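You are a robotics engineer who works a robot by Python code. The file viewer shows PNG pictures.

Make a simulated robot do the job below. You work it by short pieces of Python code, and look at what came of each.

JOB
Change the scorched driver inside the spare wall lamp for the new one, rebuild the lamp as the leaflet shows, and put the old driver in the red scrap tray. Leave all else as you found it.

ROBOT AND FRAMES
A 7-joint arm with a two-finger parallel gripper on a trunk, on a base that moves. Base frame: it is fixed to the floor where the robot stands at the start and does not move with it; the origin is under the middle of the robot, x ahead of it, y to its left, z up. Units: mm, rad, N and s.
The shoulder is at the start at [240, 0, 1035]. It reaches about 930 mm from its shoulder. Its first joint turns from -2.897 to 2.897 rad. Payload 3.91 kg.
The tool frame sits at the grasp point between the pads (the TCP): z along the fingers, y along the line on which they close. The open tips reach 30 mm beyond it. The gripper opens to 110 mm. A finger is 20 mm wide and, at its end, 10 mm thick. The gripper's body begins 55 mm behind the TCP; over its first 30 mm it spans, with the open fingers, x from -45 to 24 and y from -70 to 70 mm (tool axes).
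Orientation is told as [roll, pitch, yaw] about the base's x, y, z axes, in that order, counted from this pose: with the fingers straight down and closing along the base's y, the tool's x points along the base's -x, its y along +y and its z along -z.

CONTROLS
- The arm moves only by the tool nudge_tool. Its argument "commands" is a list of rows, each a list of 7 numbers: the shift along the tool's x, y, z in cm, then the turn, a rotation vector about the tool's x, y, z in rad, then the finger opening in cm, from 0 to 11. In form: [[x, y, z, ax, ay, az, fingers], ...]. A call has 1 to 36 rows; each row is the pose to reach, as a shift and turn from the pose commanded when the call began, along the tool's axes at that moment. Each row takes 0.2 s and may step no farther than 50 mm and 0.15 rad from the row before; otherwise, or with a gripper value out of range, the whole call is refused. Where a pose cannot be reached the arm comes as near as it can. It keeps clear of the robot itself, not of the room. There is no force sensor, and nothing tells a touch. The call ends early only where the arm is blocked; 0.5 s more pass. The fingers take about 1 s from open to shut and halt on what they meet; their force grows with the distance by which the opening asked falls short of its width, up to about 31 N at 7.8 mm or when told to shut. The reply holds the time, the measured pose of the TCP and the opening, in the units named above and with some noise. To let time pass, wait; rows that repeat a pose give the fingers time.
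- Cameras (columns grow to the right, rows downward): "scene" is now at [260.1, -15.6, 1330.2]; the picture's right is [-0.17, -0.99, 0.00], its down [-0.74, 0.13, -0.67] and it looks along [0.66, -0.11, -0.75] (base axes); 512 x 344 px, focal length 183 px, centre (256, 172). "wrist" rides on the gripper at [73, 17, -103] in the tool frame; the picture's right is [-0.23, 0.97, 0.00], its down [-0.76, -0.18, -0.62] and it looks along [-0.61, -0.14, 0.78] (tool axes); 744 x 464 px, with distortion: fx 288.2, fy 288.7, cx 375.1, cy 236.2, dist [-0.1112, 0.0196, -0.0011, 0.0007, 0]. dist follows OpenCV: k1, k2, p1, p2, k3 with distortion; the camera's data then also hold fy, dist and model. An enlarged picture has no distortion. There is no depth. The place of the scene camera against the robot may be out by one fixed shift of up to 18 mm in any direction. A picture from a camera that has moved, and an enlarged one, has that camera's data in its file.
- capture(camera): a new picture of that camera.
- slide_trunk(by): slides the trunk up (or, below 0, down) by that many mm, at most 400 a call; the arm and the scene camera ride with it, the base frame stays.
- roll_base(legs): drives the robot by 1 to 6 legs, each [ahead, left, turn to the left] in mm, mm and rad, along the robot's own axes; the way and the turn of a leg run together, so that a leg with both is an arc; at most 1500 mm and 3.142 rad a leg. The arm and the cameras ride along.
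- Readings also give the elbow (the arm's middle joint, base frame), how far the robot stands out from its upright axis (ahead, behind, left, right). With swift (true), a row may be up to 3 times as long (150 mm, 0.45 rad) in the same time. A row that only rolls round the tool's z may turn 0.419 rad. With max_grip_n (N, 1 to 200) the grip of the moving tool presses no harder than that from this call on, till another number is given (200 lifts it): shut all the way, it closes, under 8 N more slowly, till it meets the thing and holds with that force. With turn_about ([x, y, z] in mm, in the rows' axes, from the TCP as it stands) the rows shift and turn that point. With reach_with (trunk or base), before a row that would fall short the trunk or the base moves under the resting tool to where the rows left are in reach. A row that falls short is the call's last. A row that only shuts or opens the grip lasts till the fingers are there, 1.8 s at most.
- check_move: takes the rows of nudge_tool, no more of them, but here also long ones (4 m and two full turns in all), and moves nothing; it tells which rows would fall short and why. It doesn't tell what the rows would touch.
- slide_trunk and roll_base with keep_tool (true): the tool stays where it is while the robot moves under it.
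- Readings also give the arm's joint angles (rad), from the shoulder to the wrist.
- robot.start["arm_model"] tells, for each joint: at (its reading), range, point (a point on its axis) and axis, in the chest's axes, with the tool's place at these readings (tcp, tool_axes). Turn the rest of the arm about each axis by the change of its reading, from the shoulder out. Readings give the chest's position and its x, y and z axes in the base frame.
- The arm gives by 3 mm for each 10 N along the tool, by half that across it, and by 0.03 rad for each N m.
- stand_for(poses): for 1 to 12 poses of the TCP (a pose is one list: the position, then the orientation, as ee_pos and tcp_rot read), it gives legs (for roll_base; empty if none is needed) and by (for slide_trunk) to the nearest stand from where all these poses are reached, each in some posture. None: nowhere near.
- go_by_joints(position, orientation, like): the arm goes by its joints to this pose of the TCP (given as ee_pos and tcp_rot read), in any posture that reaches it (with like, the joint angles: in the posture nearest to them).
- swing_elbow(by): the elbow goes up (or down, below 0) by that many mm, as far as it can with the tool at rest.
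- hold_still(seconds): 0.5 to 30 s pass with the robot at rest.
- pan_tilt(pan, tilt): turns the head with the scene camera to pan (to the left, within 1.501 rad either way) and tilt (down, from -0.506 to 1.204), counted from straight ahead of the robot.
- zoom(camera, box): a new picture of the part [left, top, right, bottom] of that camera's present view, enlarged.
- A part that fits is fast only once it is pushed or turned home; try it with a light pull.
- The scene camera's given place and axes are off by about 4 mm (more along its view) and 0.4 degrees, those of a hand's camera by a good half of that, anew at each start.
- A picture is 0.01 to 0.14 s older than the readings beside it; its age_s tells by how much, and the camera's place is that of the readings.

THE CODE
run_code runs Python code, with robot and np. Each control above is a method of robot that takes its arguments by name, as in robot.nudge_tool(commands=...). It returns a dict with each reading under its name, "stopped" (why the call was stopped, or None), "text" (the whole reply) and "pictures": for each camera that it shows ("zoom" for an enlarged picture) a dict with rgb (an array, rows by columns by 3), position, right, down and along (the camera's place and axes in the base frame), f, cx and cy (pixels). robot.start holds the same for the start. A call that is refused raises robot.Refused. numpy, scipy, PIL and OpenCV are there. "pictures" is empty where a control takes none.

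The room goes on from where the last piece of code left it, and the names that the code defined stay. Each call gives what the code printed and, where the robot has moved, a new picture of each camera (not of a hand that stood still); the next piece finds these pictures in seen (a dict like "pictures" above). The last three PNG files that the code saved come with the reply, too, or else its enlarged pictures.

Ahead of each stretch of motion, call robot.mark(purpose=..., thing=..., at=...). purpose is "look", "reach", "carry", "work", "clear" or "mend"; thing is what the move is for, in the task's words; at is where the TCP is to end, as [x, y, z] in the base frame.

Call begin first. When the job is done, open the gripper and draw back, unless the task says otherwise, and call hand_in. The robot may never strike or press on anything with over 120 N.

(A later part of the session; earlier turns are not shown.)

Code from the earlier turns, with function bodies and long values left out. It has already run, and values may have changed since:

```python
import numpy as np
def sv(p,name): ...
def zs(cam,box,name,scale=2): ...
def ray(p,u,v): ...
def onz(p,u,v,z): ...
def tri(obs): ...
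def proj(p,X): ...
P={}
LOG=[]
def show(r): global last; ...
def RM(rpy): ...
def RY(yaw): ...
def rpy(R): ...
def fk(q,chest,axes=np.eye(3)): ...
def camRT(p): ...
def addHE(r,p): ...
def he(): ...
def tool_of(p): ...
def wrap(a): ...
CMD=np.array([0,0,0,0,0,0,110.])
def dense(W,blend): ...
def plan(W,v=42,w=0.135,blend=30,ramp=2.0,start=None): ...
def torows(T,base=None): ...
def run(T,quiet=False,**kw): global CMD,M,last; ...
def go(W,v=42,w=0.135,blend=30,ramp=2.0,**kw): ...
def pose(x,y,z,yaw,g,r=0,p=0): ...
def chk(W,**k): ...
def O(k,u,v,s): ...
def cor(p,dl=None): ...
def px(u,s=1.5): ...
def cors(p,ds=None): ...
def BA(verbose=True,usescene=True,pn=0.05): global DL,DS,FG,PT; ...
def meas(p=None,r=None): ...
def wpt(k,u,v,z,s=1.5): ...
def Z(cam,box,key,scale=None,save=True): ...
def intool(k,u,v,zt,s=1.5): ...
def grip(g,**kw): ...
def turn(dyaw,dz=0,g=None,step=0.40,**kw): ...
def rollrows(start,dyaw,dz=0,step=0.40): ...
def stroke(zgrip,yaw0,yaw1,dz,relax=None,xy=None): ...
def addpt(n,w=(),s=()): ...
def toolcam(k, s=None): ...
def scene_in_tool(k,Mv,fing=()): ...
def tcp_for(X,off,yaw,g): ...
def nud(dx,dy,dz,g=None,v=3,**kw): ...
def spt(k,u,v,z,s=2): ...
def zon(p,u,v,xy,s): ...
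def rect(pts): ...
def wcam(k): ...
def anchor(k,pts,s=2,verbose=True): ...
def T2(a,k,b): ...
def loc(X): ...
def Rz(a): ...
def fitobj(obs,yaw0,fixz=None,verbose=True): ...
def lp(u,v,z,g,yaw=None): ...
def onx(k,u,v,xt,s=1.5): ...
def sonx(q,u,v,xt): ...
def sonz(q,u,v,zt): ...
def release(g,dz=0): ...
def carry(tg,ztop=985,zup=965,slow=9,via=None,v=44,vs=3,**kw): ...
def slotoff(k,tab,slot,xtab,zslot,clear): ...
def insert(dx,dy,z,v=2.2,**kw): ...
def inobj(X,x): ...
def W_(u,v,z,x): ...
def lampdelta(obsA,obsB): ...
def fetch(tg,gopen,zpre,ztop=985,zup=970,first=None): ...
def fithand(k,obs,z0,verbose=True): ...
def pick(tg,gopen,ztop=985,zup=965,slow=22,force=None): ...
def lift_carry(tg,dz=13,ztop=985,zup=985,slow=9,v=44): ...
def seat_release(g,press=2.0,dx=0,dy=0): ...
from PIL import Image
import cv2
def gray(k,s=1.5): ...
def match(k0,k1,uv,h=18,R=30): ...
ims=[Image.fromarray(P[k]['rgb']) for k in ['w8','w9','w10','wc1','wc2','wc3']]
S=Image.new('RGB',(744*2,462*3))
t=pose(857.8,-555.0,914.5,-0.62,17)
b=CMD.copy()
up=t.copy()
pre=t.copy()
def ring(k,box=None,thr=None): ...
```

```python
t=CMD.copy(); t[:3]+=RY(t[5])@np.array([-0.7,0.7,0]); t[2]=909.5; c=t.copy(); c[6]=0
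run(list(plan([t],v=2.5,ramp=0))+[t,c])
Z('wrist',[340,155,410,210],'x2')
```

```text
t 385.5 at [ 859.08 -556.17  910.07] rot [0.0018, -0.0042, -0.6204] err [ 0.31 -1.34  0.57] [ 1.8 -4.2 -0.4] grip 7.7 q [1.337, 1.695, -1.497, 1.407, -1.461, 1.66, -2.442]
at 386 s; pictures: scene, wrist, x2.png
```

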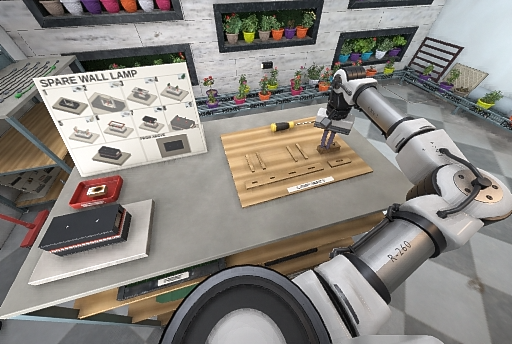

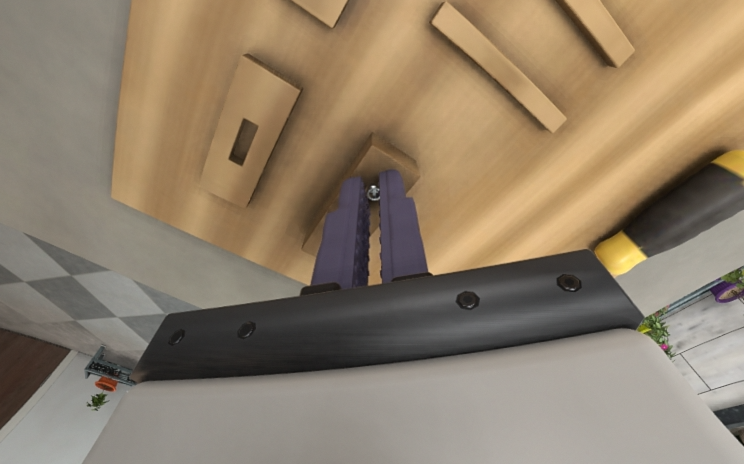

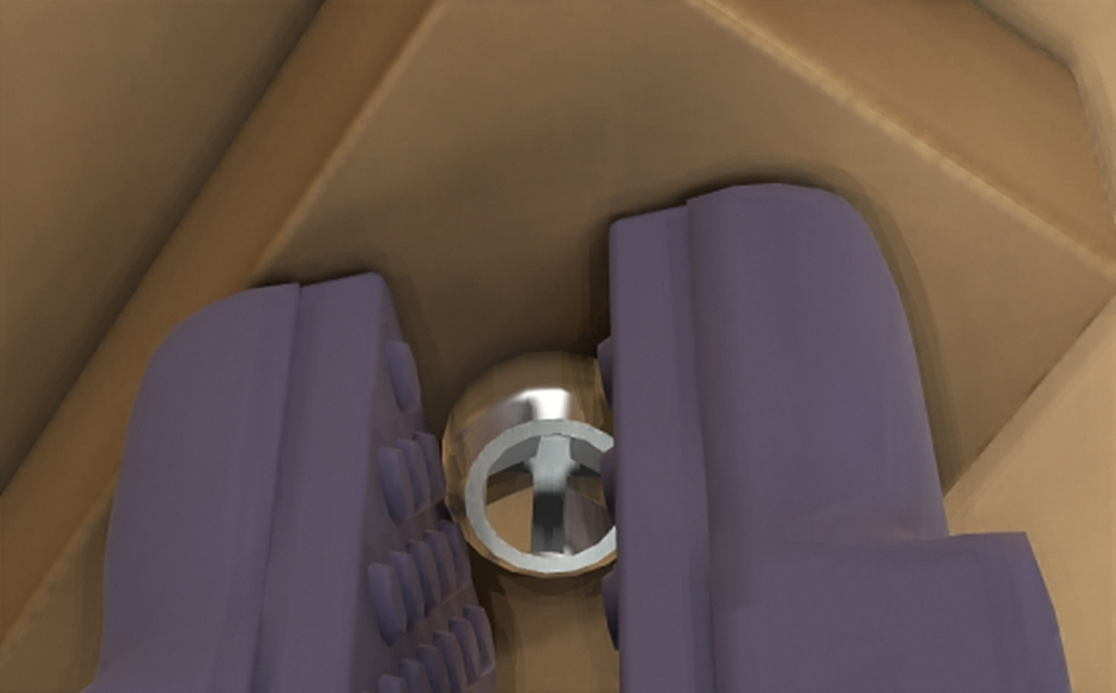

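```python
o=intool('x2',553,496,27.3); print(o)
t=tcp_for([655.4,109.6,0],[o[0],0,0],1.5,0); t[2]=972.6; print(t)
robot.mark(purpose='carry',thing='first screw',at=[float(t[0]),float(t[1]),966.0])
lift_carry(t,dz=11,ztop=1000,zup=1000,slow=10)
Z('wrist',[340,155,410,210],'x3')
Z('scene',[75,205,117,233],'x4')
```

```text
[-0.15  0.65 27.3 ]
[655.39 109.45 972.6    0.     0.     1.5    0.  ]
t 391.2 at [656.4  107.74 972.37] rot [-0.0005, 0.0018, 1.4942] err [ 1.01 -1.71 -0.23] [-0.5  1.8 -5.8] grip 7.6 q [0.201, 1.88, -1.365, 2.007, -1.203, 1.621, -2.789]
at 391 s; pictures: scene, wrist, x3.png, x4.png
```

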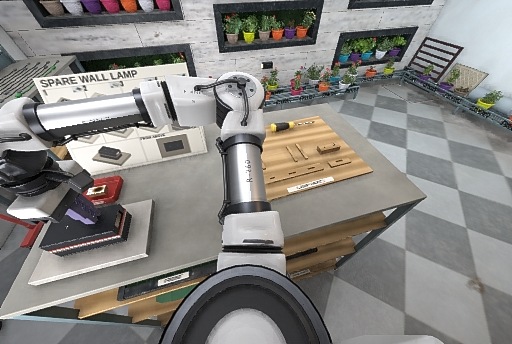

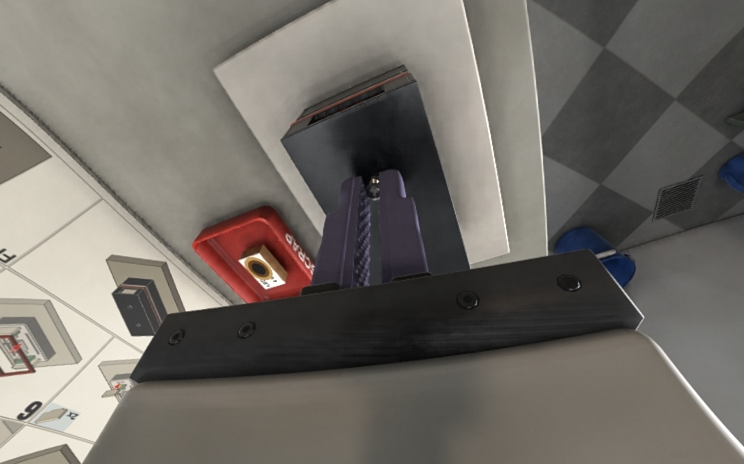

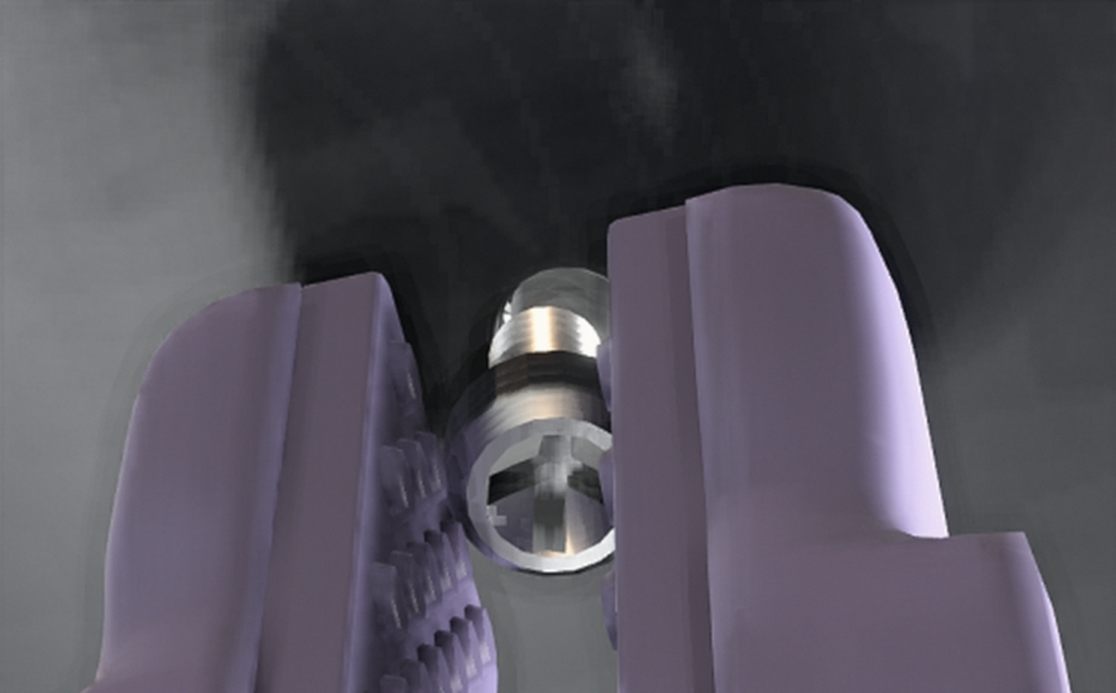

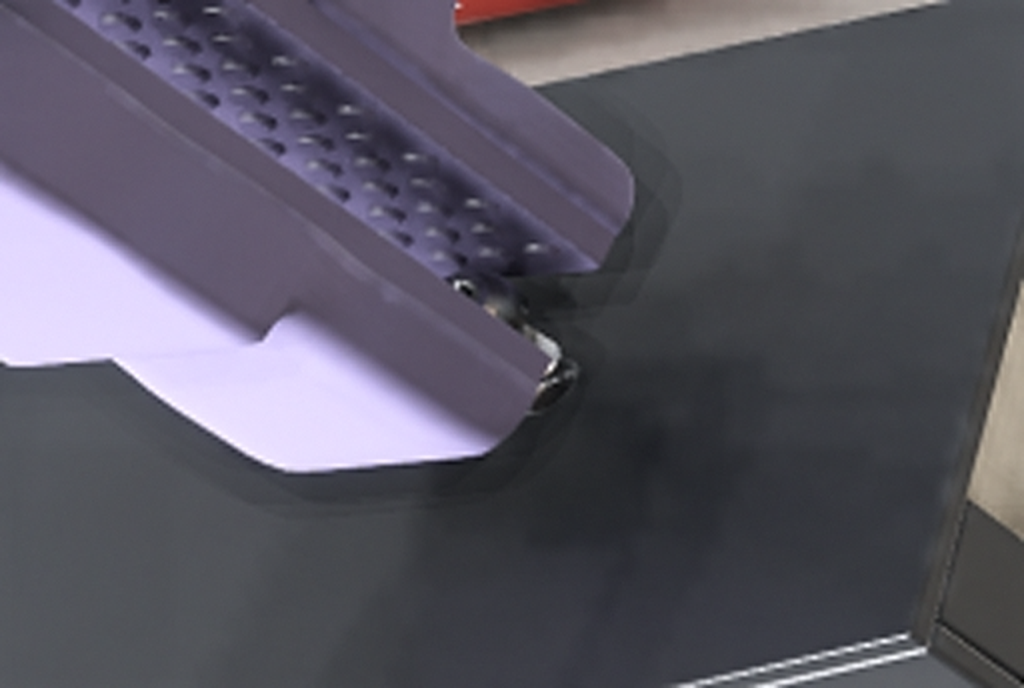

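```python
def overlay(k,circles,gamma=0.6,crop=None,name=None,s=1.5):
    im=(255*(P[k]['rgb']/255.)**gamma).astype(np.uint8); im=cv2.resize(im,None,fx=s,fy=s,interpolation=cv2.INTER_CUBIC); c=toolcam(k)
    for (x,y,z),r,col in circles:
        for a in np.linspace(0,2*np.pi,36,endpoint=False):
            uv=proj(c,np.array([x+r*np.cos(a),y+r*np.sin(a),z])); uv=(np.array(uv)+.5)*s-.5
            cv2.circle(im,(int(round(uv[0])),int(round(uv[1]))),1,col,-1)
    Image.fromarray(im).save((name or k+'_o')+'.png')
Z('wrist',[355,165,397,195],'x5')
zr=P['x5']['M'][2]-930.9
overlay('x5',[((-0.15,0.65,27.3),3.62,(255,0,0)),((-0.15,0.65,39.2),2.45,(255,0,0)),((0,1.6,zr),3.4,(0,255,0)),((0,1.6,zr+.5),2.9,(0,255,255))])
```

```text
at 391 s; pictures: x5.png, x5_o.png
```

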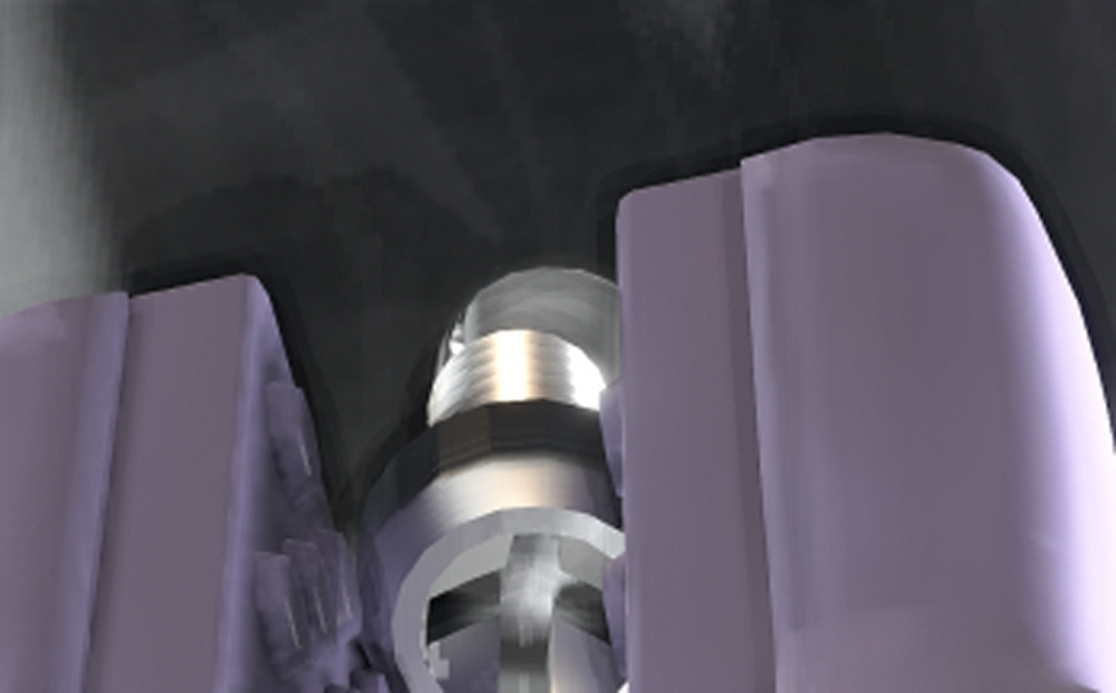

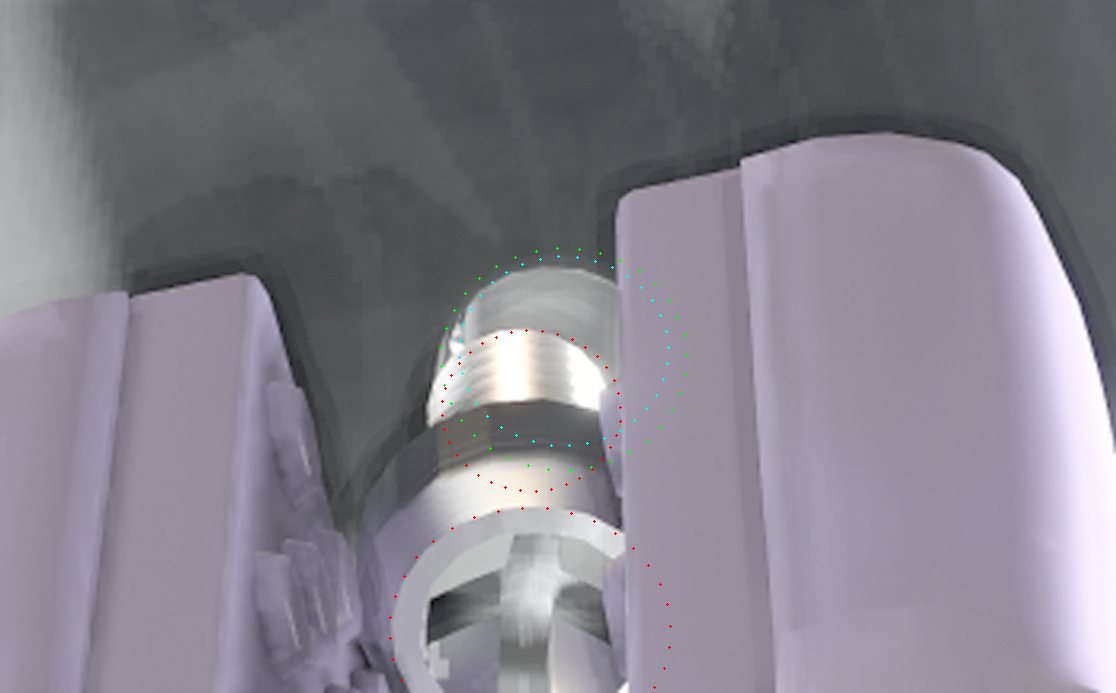

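```python
t=CMD.copy(); t[:3]=[654.85,109.1,971.0]
go([t],v=1.0,ramp=0)
Z('wrist',[355,165,397,195],'x6',save=False)
zr=P['x6']['M'][2]-930.9
overlay('x6',[((-0.08,0.35,39.2),2.45,(255,0,0)),((-0.08,0.35,zr+.5),2.9,(0,255,255))])
```

```text
t 391.7 at [655.36 108.97 971.82] rot [0.0, 0.0014, 1.4945] err [ 0.51 -0.13  0.82] [ 0.   1.4 -5.5] grip 7.6 q [0.201, 1.878, -1.367, 2.009, -1.204, 1.621, -2.787]
at 392 s; pictures: scene, wrist, x6_o.png
```

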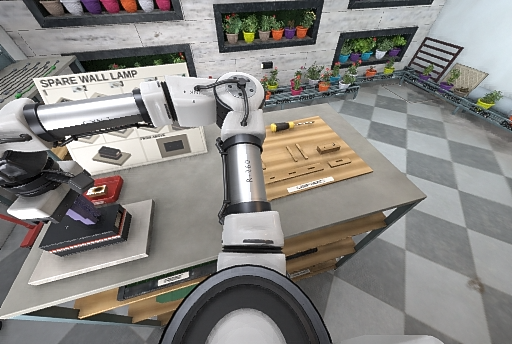

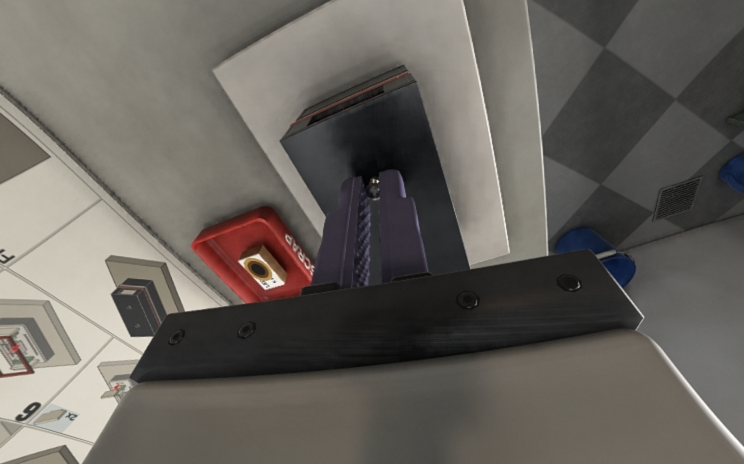

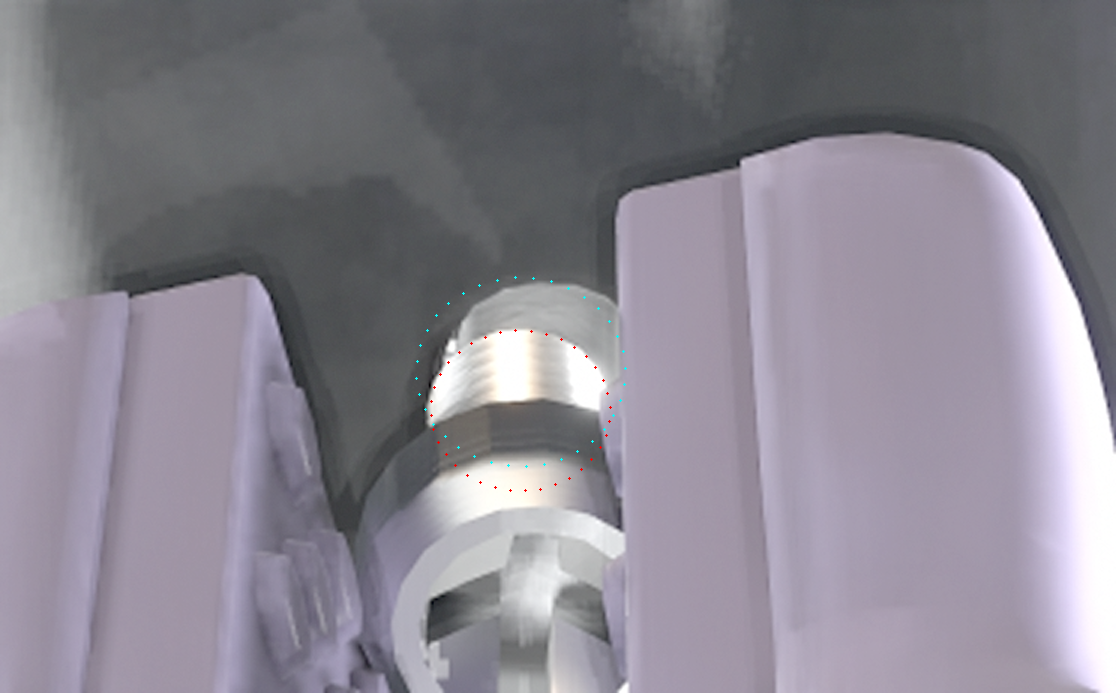

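```python
nud(-0.15,0.55,-1.2,v=1.0)
Z('wrist',[355,165,397,195],'x7',save=False)
zr=P['x7']['M'][2]-930.9
overlay('x7',[((-0.08,0.35,39.2),2.45,(255,0,0)),((-0.08,0.35,zr+.5),2.9,(0,255,255))])
```

```text
t 392.4 at [654.78 108.54 970.11] rot [-0.0011, 0.0023, 1.4953] err [ 0.47 -0.75  0.31] [-1.1  2.3 -4.7] grip 7.6 q [0.201, 1.876, -1.368, 2.012, -1.208, 1.618, -2.784]
at 392 s; pictures: scene, wrist, x7_o.png
```

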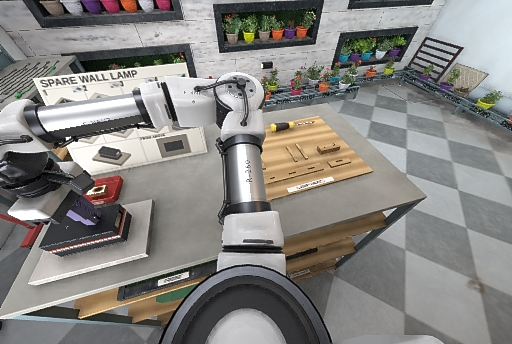

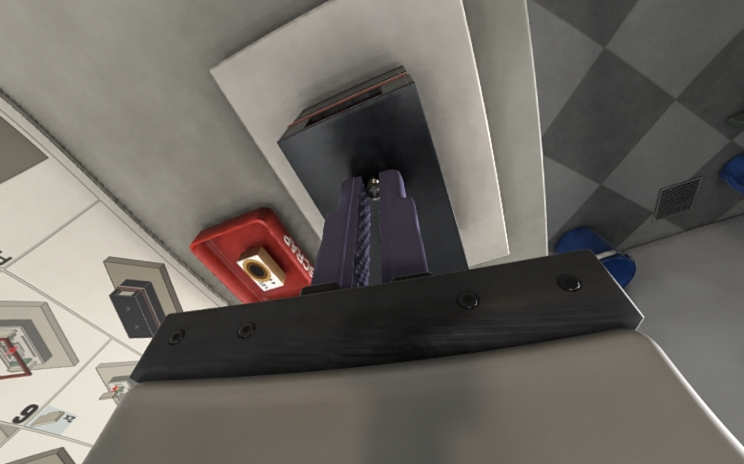

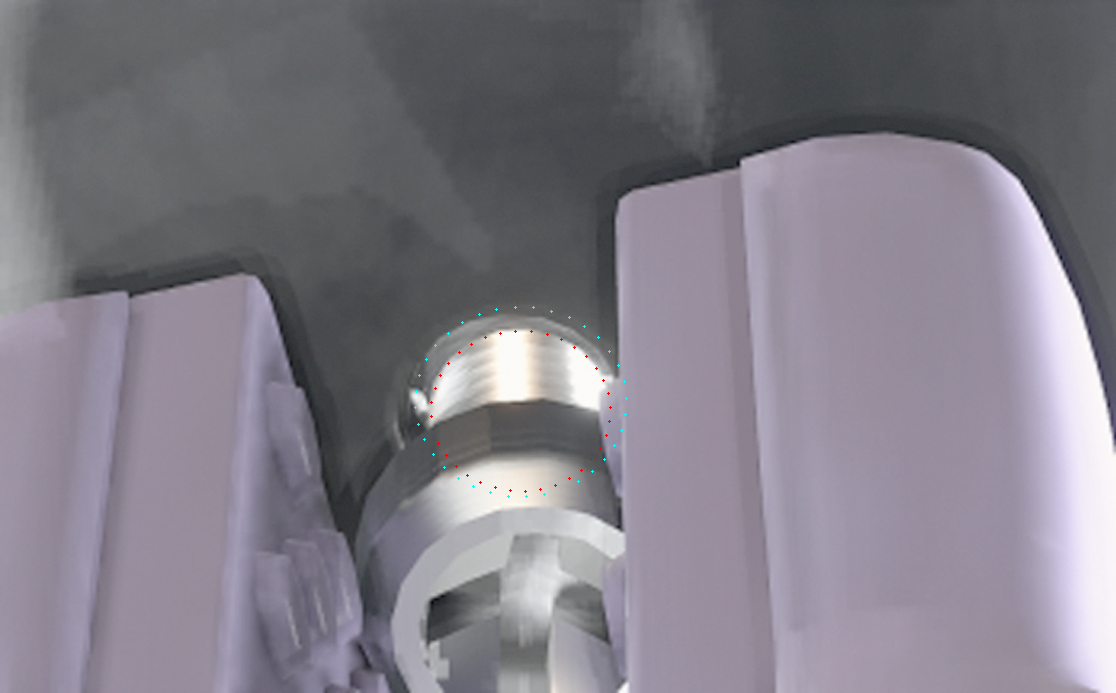

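```python
nud(-0.15,0,965.0-CMD[2],v=1.5)
Z('wrist',[340,155,410,210],'x8')
```

```text
t 393.4 at [655.56 109.25 967.15] rot [-0.0003, 0.001, 1.495] err [ 1.23 -0.19  2.15] [-0.3  1.  -5. ] grip 7.6 q [0.201, 1.873, -1.374, 2.016, -1.216, 1.613, -2.784]
at 393 s; pictures: scene, wrist, x8.png
```

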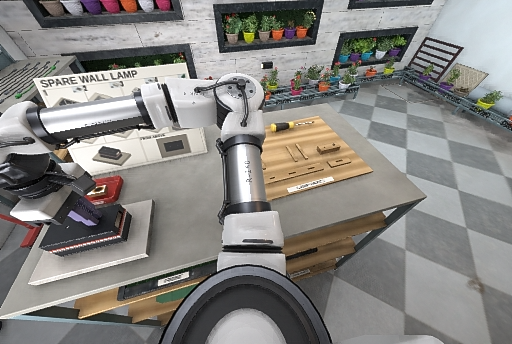

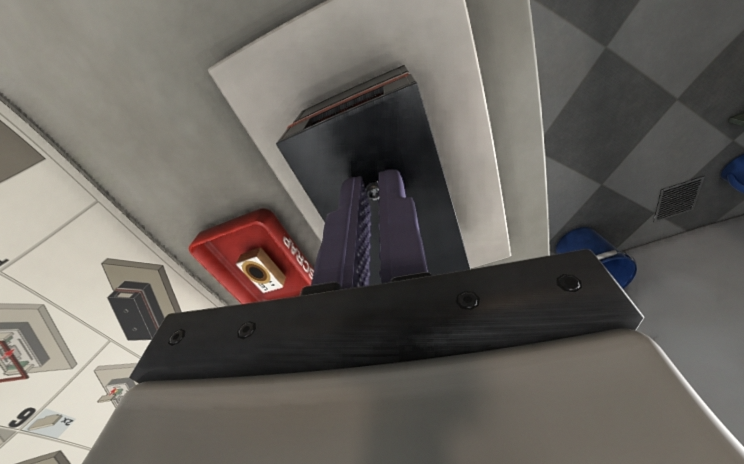

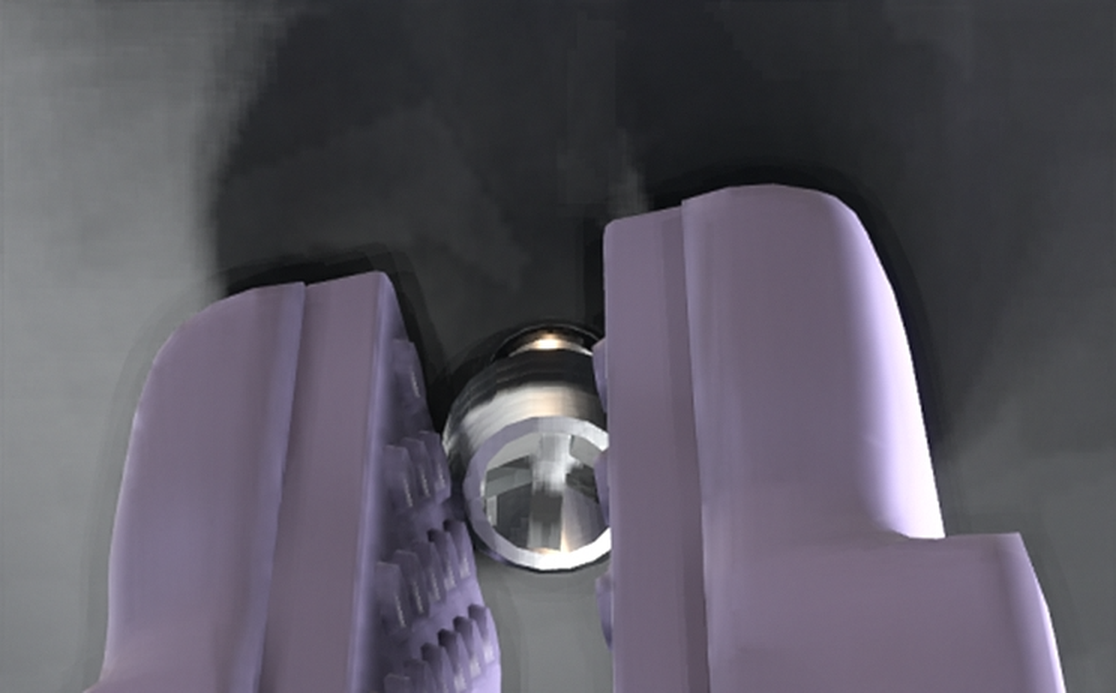

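```python
robot.mark(purpose='work',thing='first screw',at=[655.1,109.6,964.7])
T=np.array(rollrows(CMD.copy(),-4.25-CMD[5],-0.4)); n=len(T)
s=np.minimum(1,(np.arange(n)+1)/4.)[:,None]; T[:,:2]=CMD[:2]*(1-s)+np.array([655.0,109.6])*s
run(T)
Z('wrist',[340,155,410,210],'x9')
```

```text
t 397.0 at [654.97 108.45 966.24] rot [-0.0047, 0.0009, -4.2561] err [-0.03 -1.15  1.64] [-4.7  0.9 -6.1] grip 7.3 q [0.222, 1.977, -1.433, 2.019, -1.152, 1.513, 2.929]
at 397 s; pictures: scene, wrist, x9.png
```

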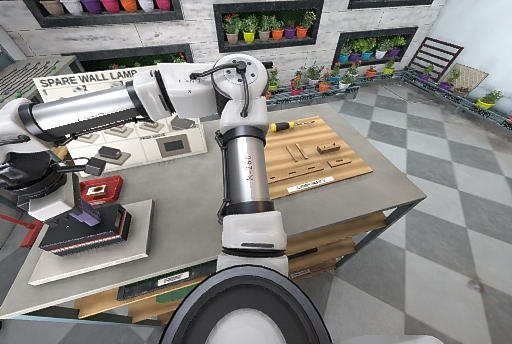

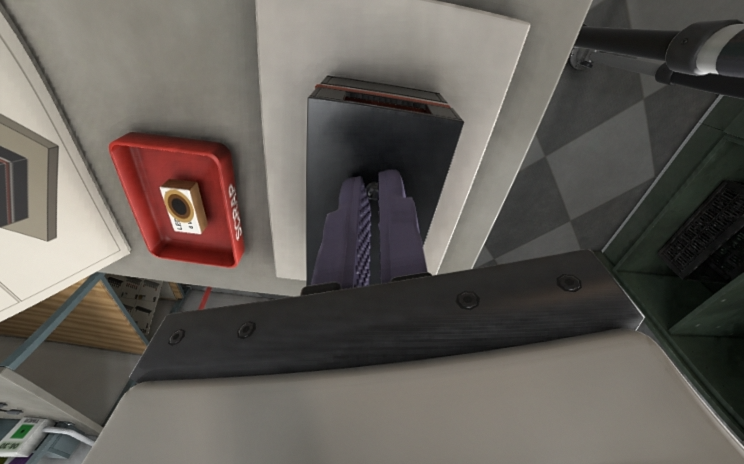

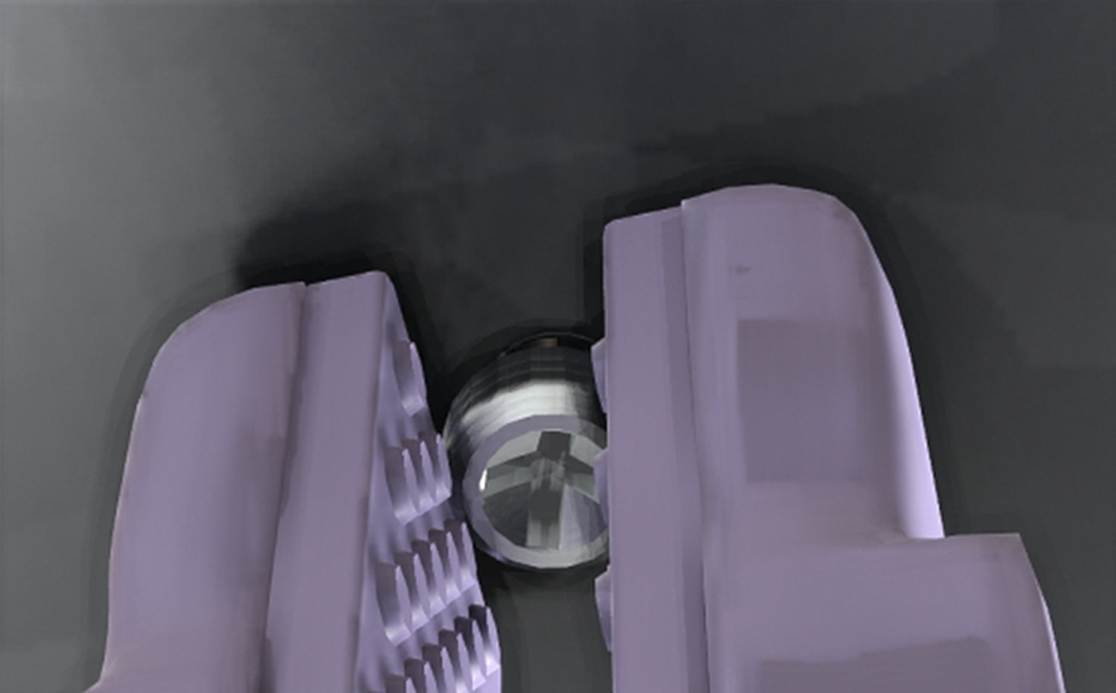

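```python
stroke(964.9,1.5,-4.2,-0.8,xy=[655.1,109.6])
Z('wrist',[340,155,410,210],'x10')
```

```text
t 405.2 at [655.64 109.31 964.58] rot [-0.0046, -0.003, -4.2044] err [ 0.54 -0.29  0.48] [-4.6 -3.  -4.4] grip 7.7 q [0.216, 1.934, -1.415, 2.021, -1.18, 1.543, 2.89]
at 405 s; pictures: scene, wrist, x10.png
```

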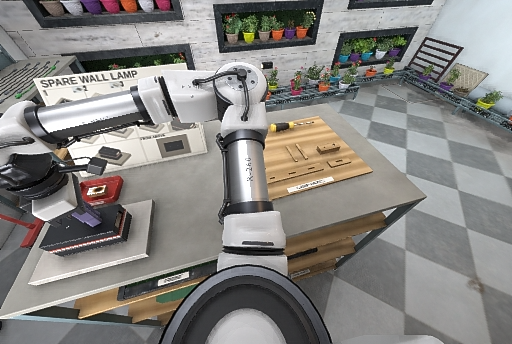

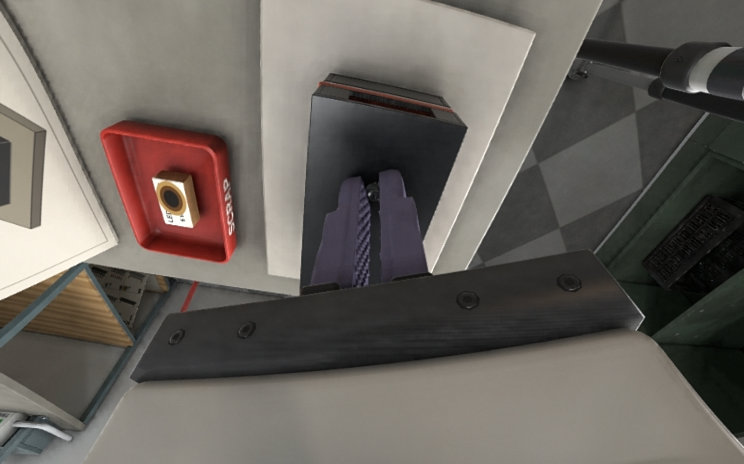

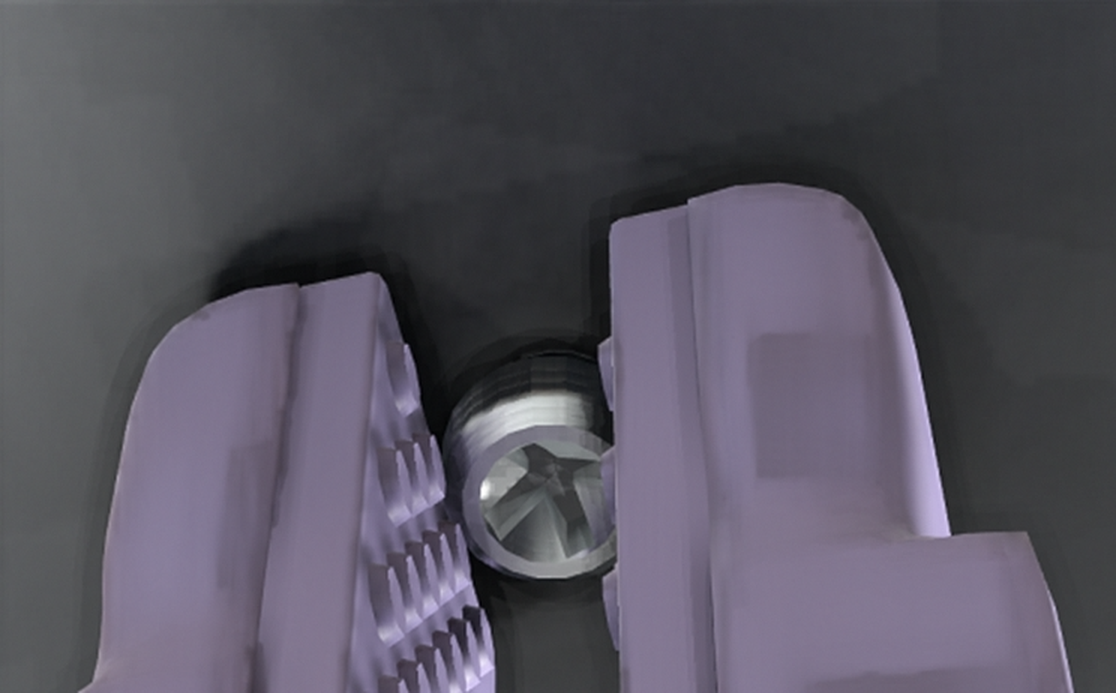

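```python
stroke(964.1,1.5,-4.2,-0.8)
Z('wrist',[340,155,410,210],'x11')
stroke(963.35,1.5,-4.2,-0.8)
Z('wrist',[340,155,410,210],'x12')
```

```text
t 413.6 at [655.62 109.51 964.5 ] rot [-0.0024, -0.0024, -4.1978] err [ 0.52 -0.09  1.2 ] [-2.4 -2.4  2.2] grip 7.7 q [0.222, 1.967, -1.433, 2.021, -1.157, 1.513, 2.875]
t 422.1 at [655.71 108.94 962.12] rot [-0.0021, 0.0011, -4.2025] err [ 0.61 -0.66 -0.43] [-2.1  1.1 -2.5] grip 7.7 q [0.216, 1.944, -1.424, 2.023, -1.175, 1.534, 2.887]
at 422 s; pictures: scene, wrist, x11.png, x12.png
```

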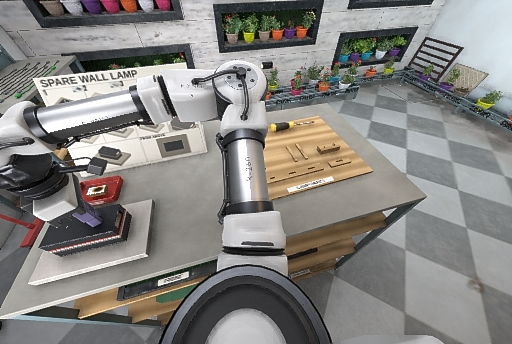

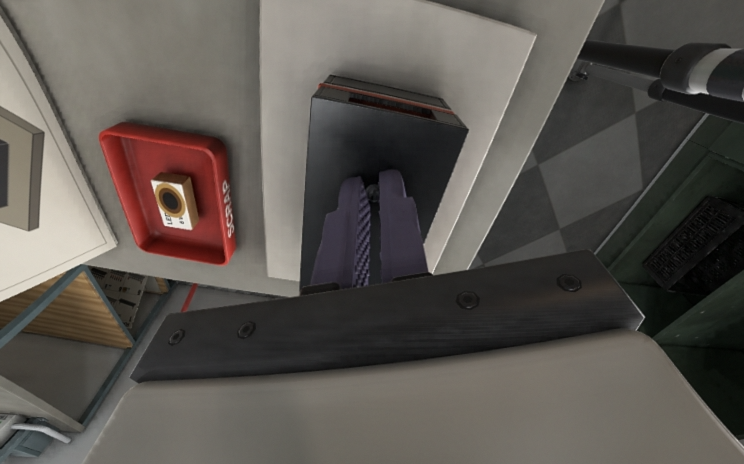

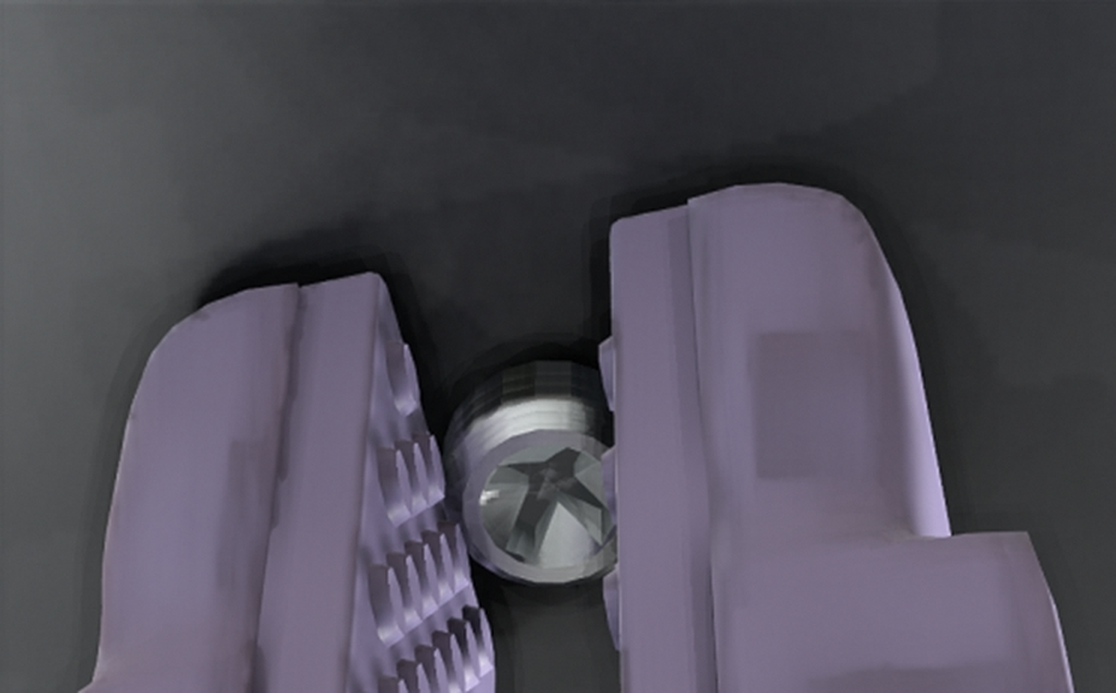

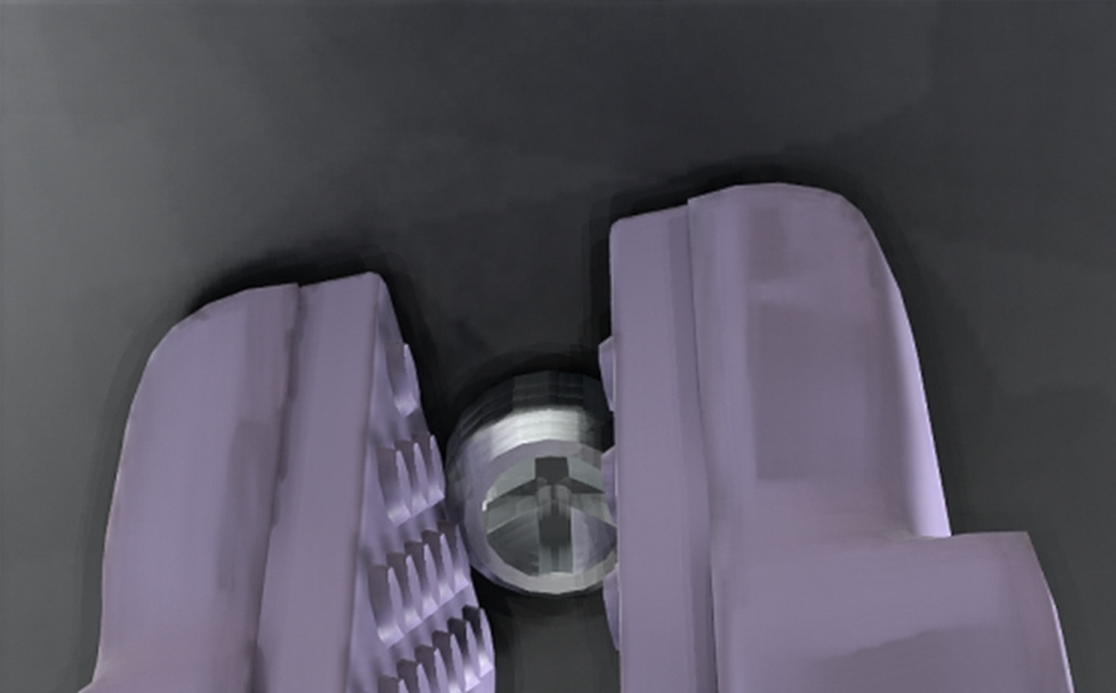

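```python
stroke(962.6,1.5,-4.2,-0.75)
Z('wrist',[340,155,410,210],'x13')
```

```text
t 430.5 at [655.42 109.05 961.42] rot [0.0004, 0.0005, -4.2008] err [ 0.32 -0.55 -0.43] [ 0.4  0.5 -0.8] grip 7.8 q [0.22, 1.97, -1.44, 2.021, -1.155, 1.511, 2.873]
at 430 s; pictures: scene, wrist, x13.png
```

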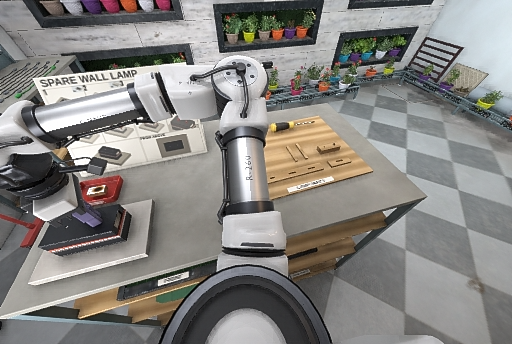

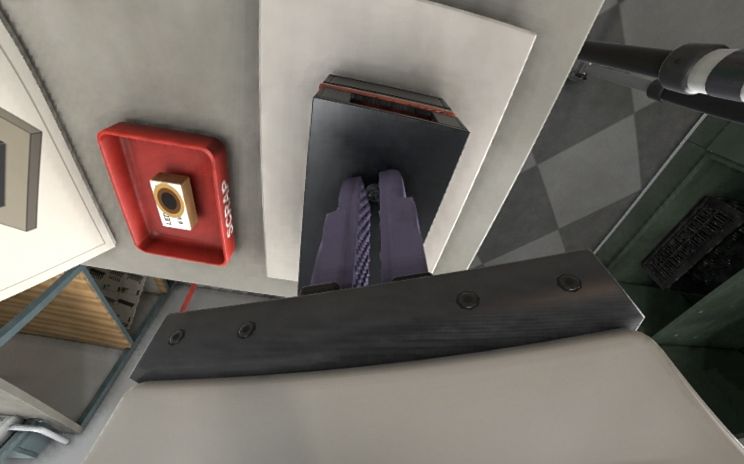

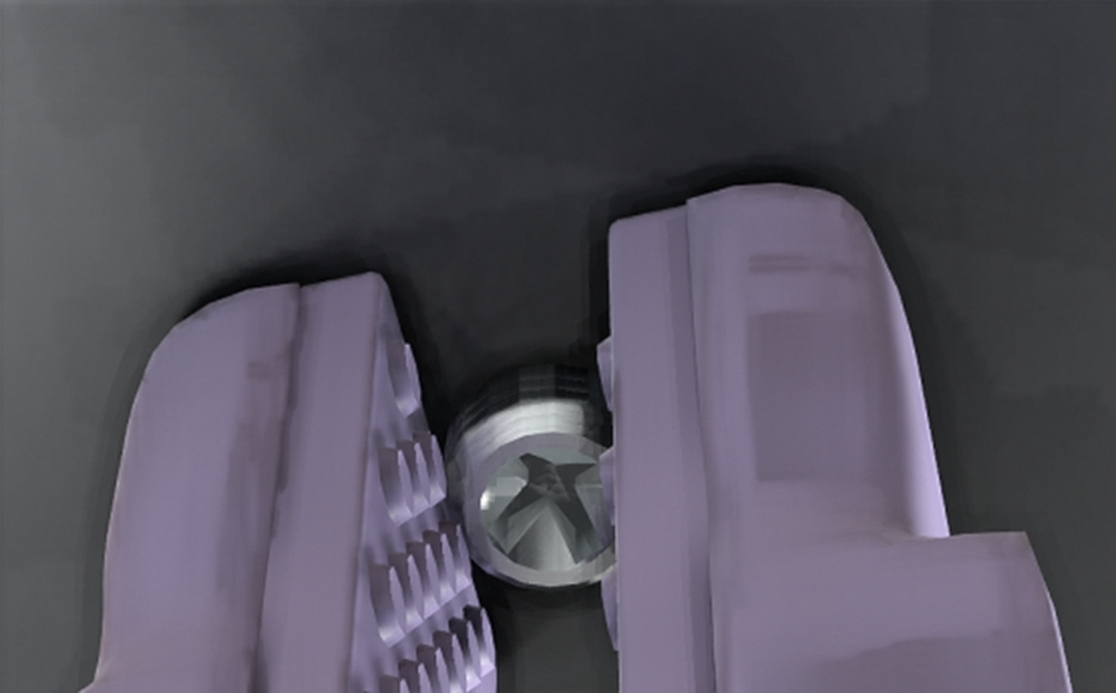

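```python
stroke(961.8,1.5,-1.5,-0.35)
Z('wrist',[340,155,410,210],'x14')
```

```text
t 437.6 at [654.88 109.59 962.  ] rot [-0.0027, 0.0003, -1.5046] err [-0.22 -0.01  0.55] [-2.7  0.3 -4.6] grip 7.7 q [0.209, 1.909, -1.401, 2.018, -1.19, 1.571, 0.199]
at 438 s; pictures: scene, wrist, x14.png
```

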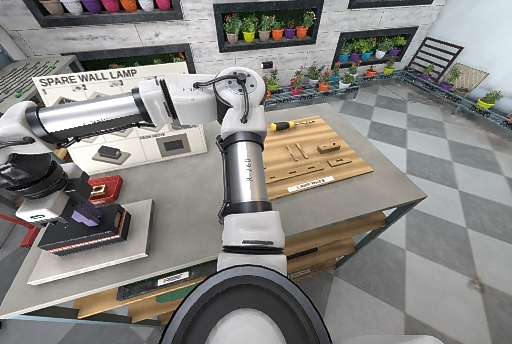

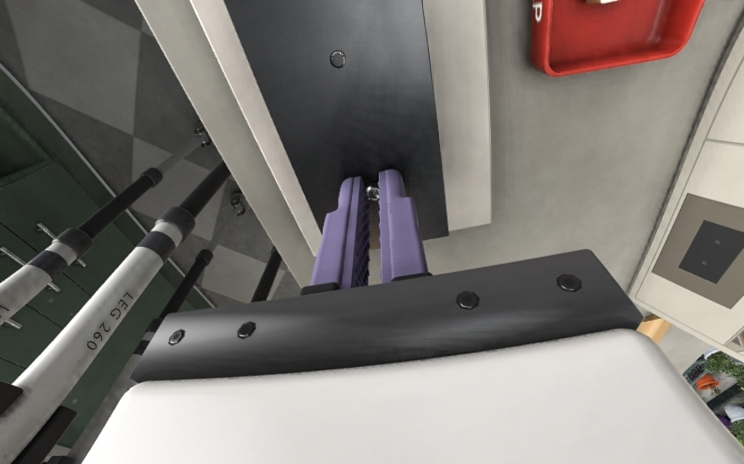

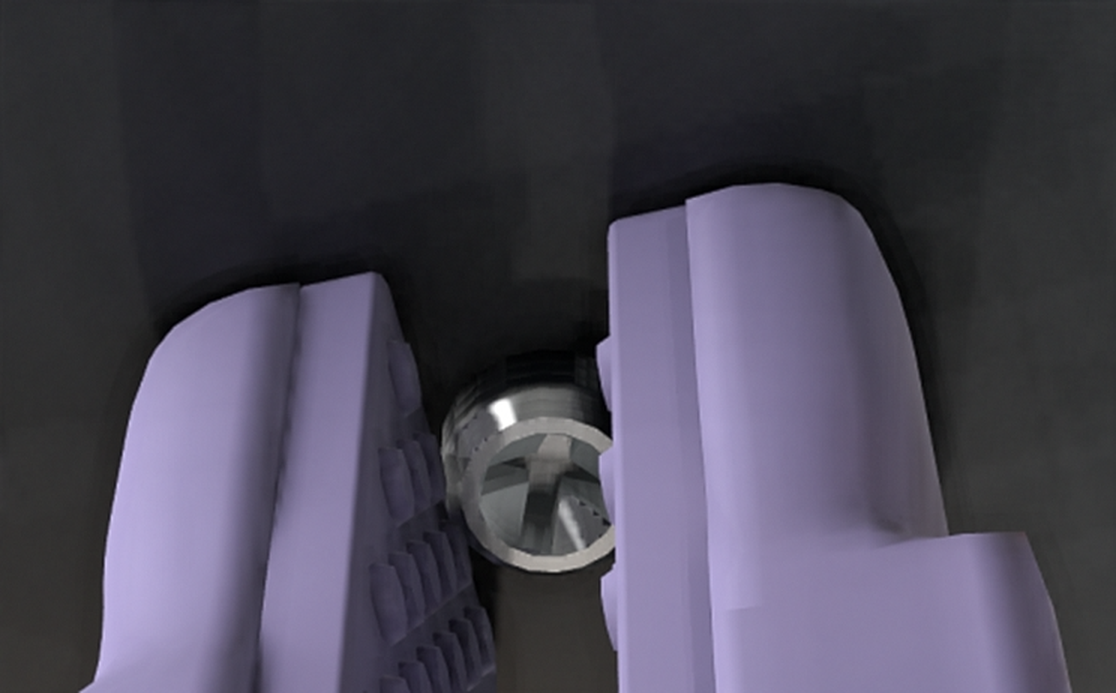

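```python
turn(-1.0,-0.1)
Z('wrist',[340,155,410,210],'x15')
```

```text
t 438.7 at [655.07 109.44 962.93] rot [-0.007, 0.0034, -2.5015] err [-0.03 -0.16  1.58] [-7.   3.4 -1.5] grip 7.8 q [0.216, 1.92, -1.412, 2.021, -1.187, 1.55, 1.19]
at 439 s; pictures: scene, wrist, x15.png
```

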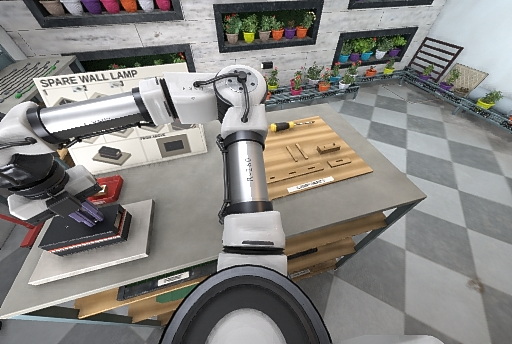

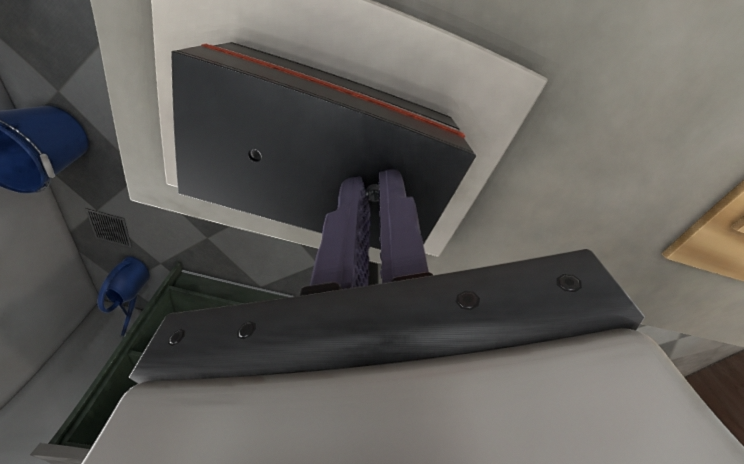

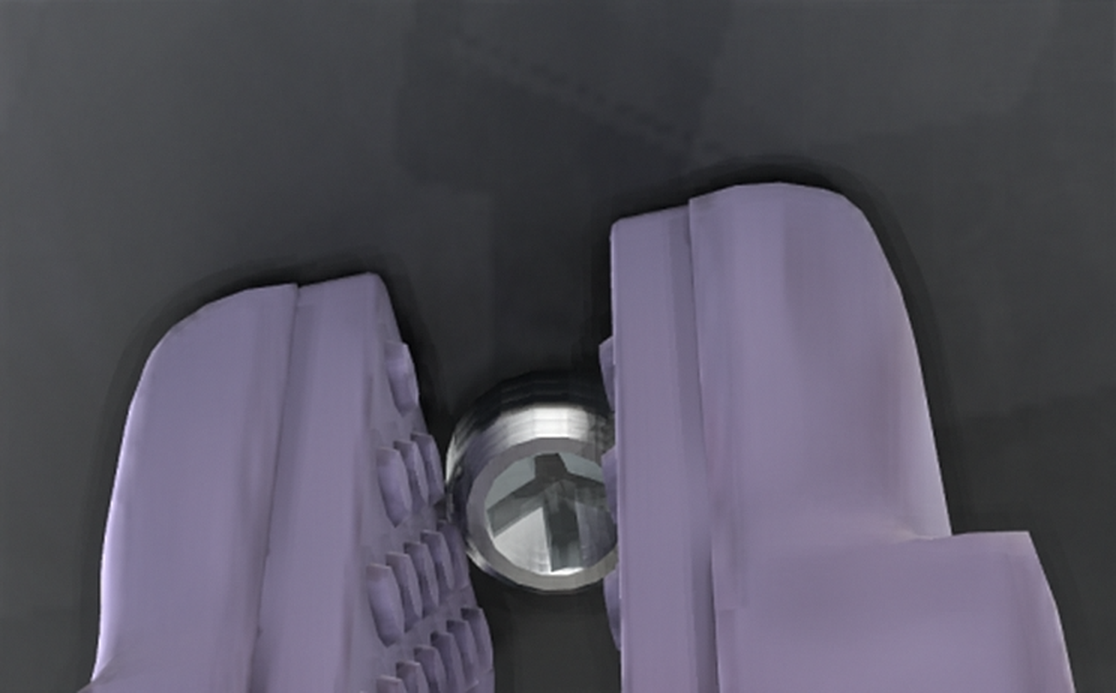

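```python
turn(-0.5,0.2)
Z('wrist',[340,155,410,210],'x16')
def unwarp(k,c,zt,R=5,n=300):
    """top view of the head in base axes (x up, y left)"""
    cam=toolcam(k); yaw=P[k]['M'][5]; Rm=RY(yaw); g=np.linspace(R,-R,n); X,Y=np.meshgrid(g,g,indexing='ij')
    o=intool(k,*c,zt); W=np.stack([X,Y,0*X],-1)@Rm+o
    d=W-cam['position']; z=d@cam['along']; u=cam['cx']+cam['f']*(d@cam['right'])/z; v=cam['cy']+cam['f']*(d@cam['down'])/z
    im=cv2.remap(P[k]['rgb'],u.astype(np.float32),v.astype(np.float32),cv2.INTER_CUBIC); return (255*(im/255.)**0.7).astype(np.uint8)
L=[unwarp('w8',(584,470),26.5),unwarp('x13',(552,509),26.3),unwarp('x14',(550,495),27),unwarp('x15',(556,514),27.5),unwarp('x16',(556,514),27.5)]
Image.fromarray(np.hstack(L)).save('heads.png')
```

```text
t 439.6 at [655.74 109.04 962.51] rot [-0.0027, 0.0, -2.9976] err [ 0.64 -0.56  0.96] [-2.7  0.   2.4] grip 7.4 q [0.215, 1.922, -1.414, 2.019, -1.187, 1.55, 1.686]
at 440 s; pictures: scene, wrist, x16.png, heads.png
```

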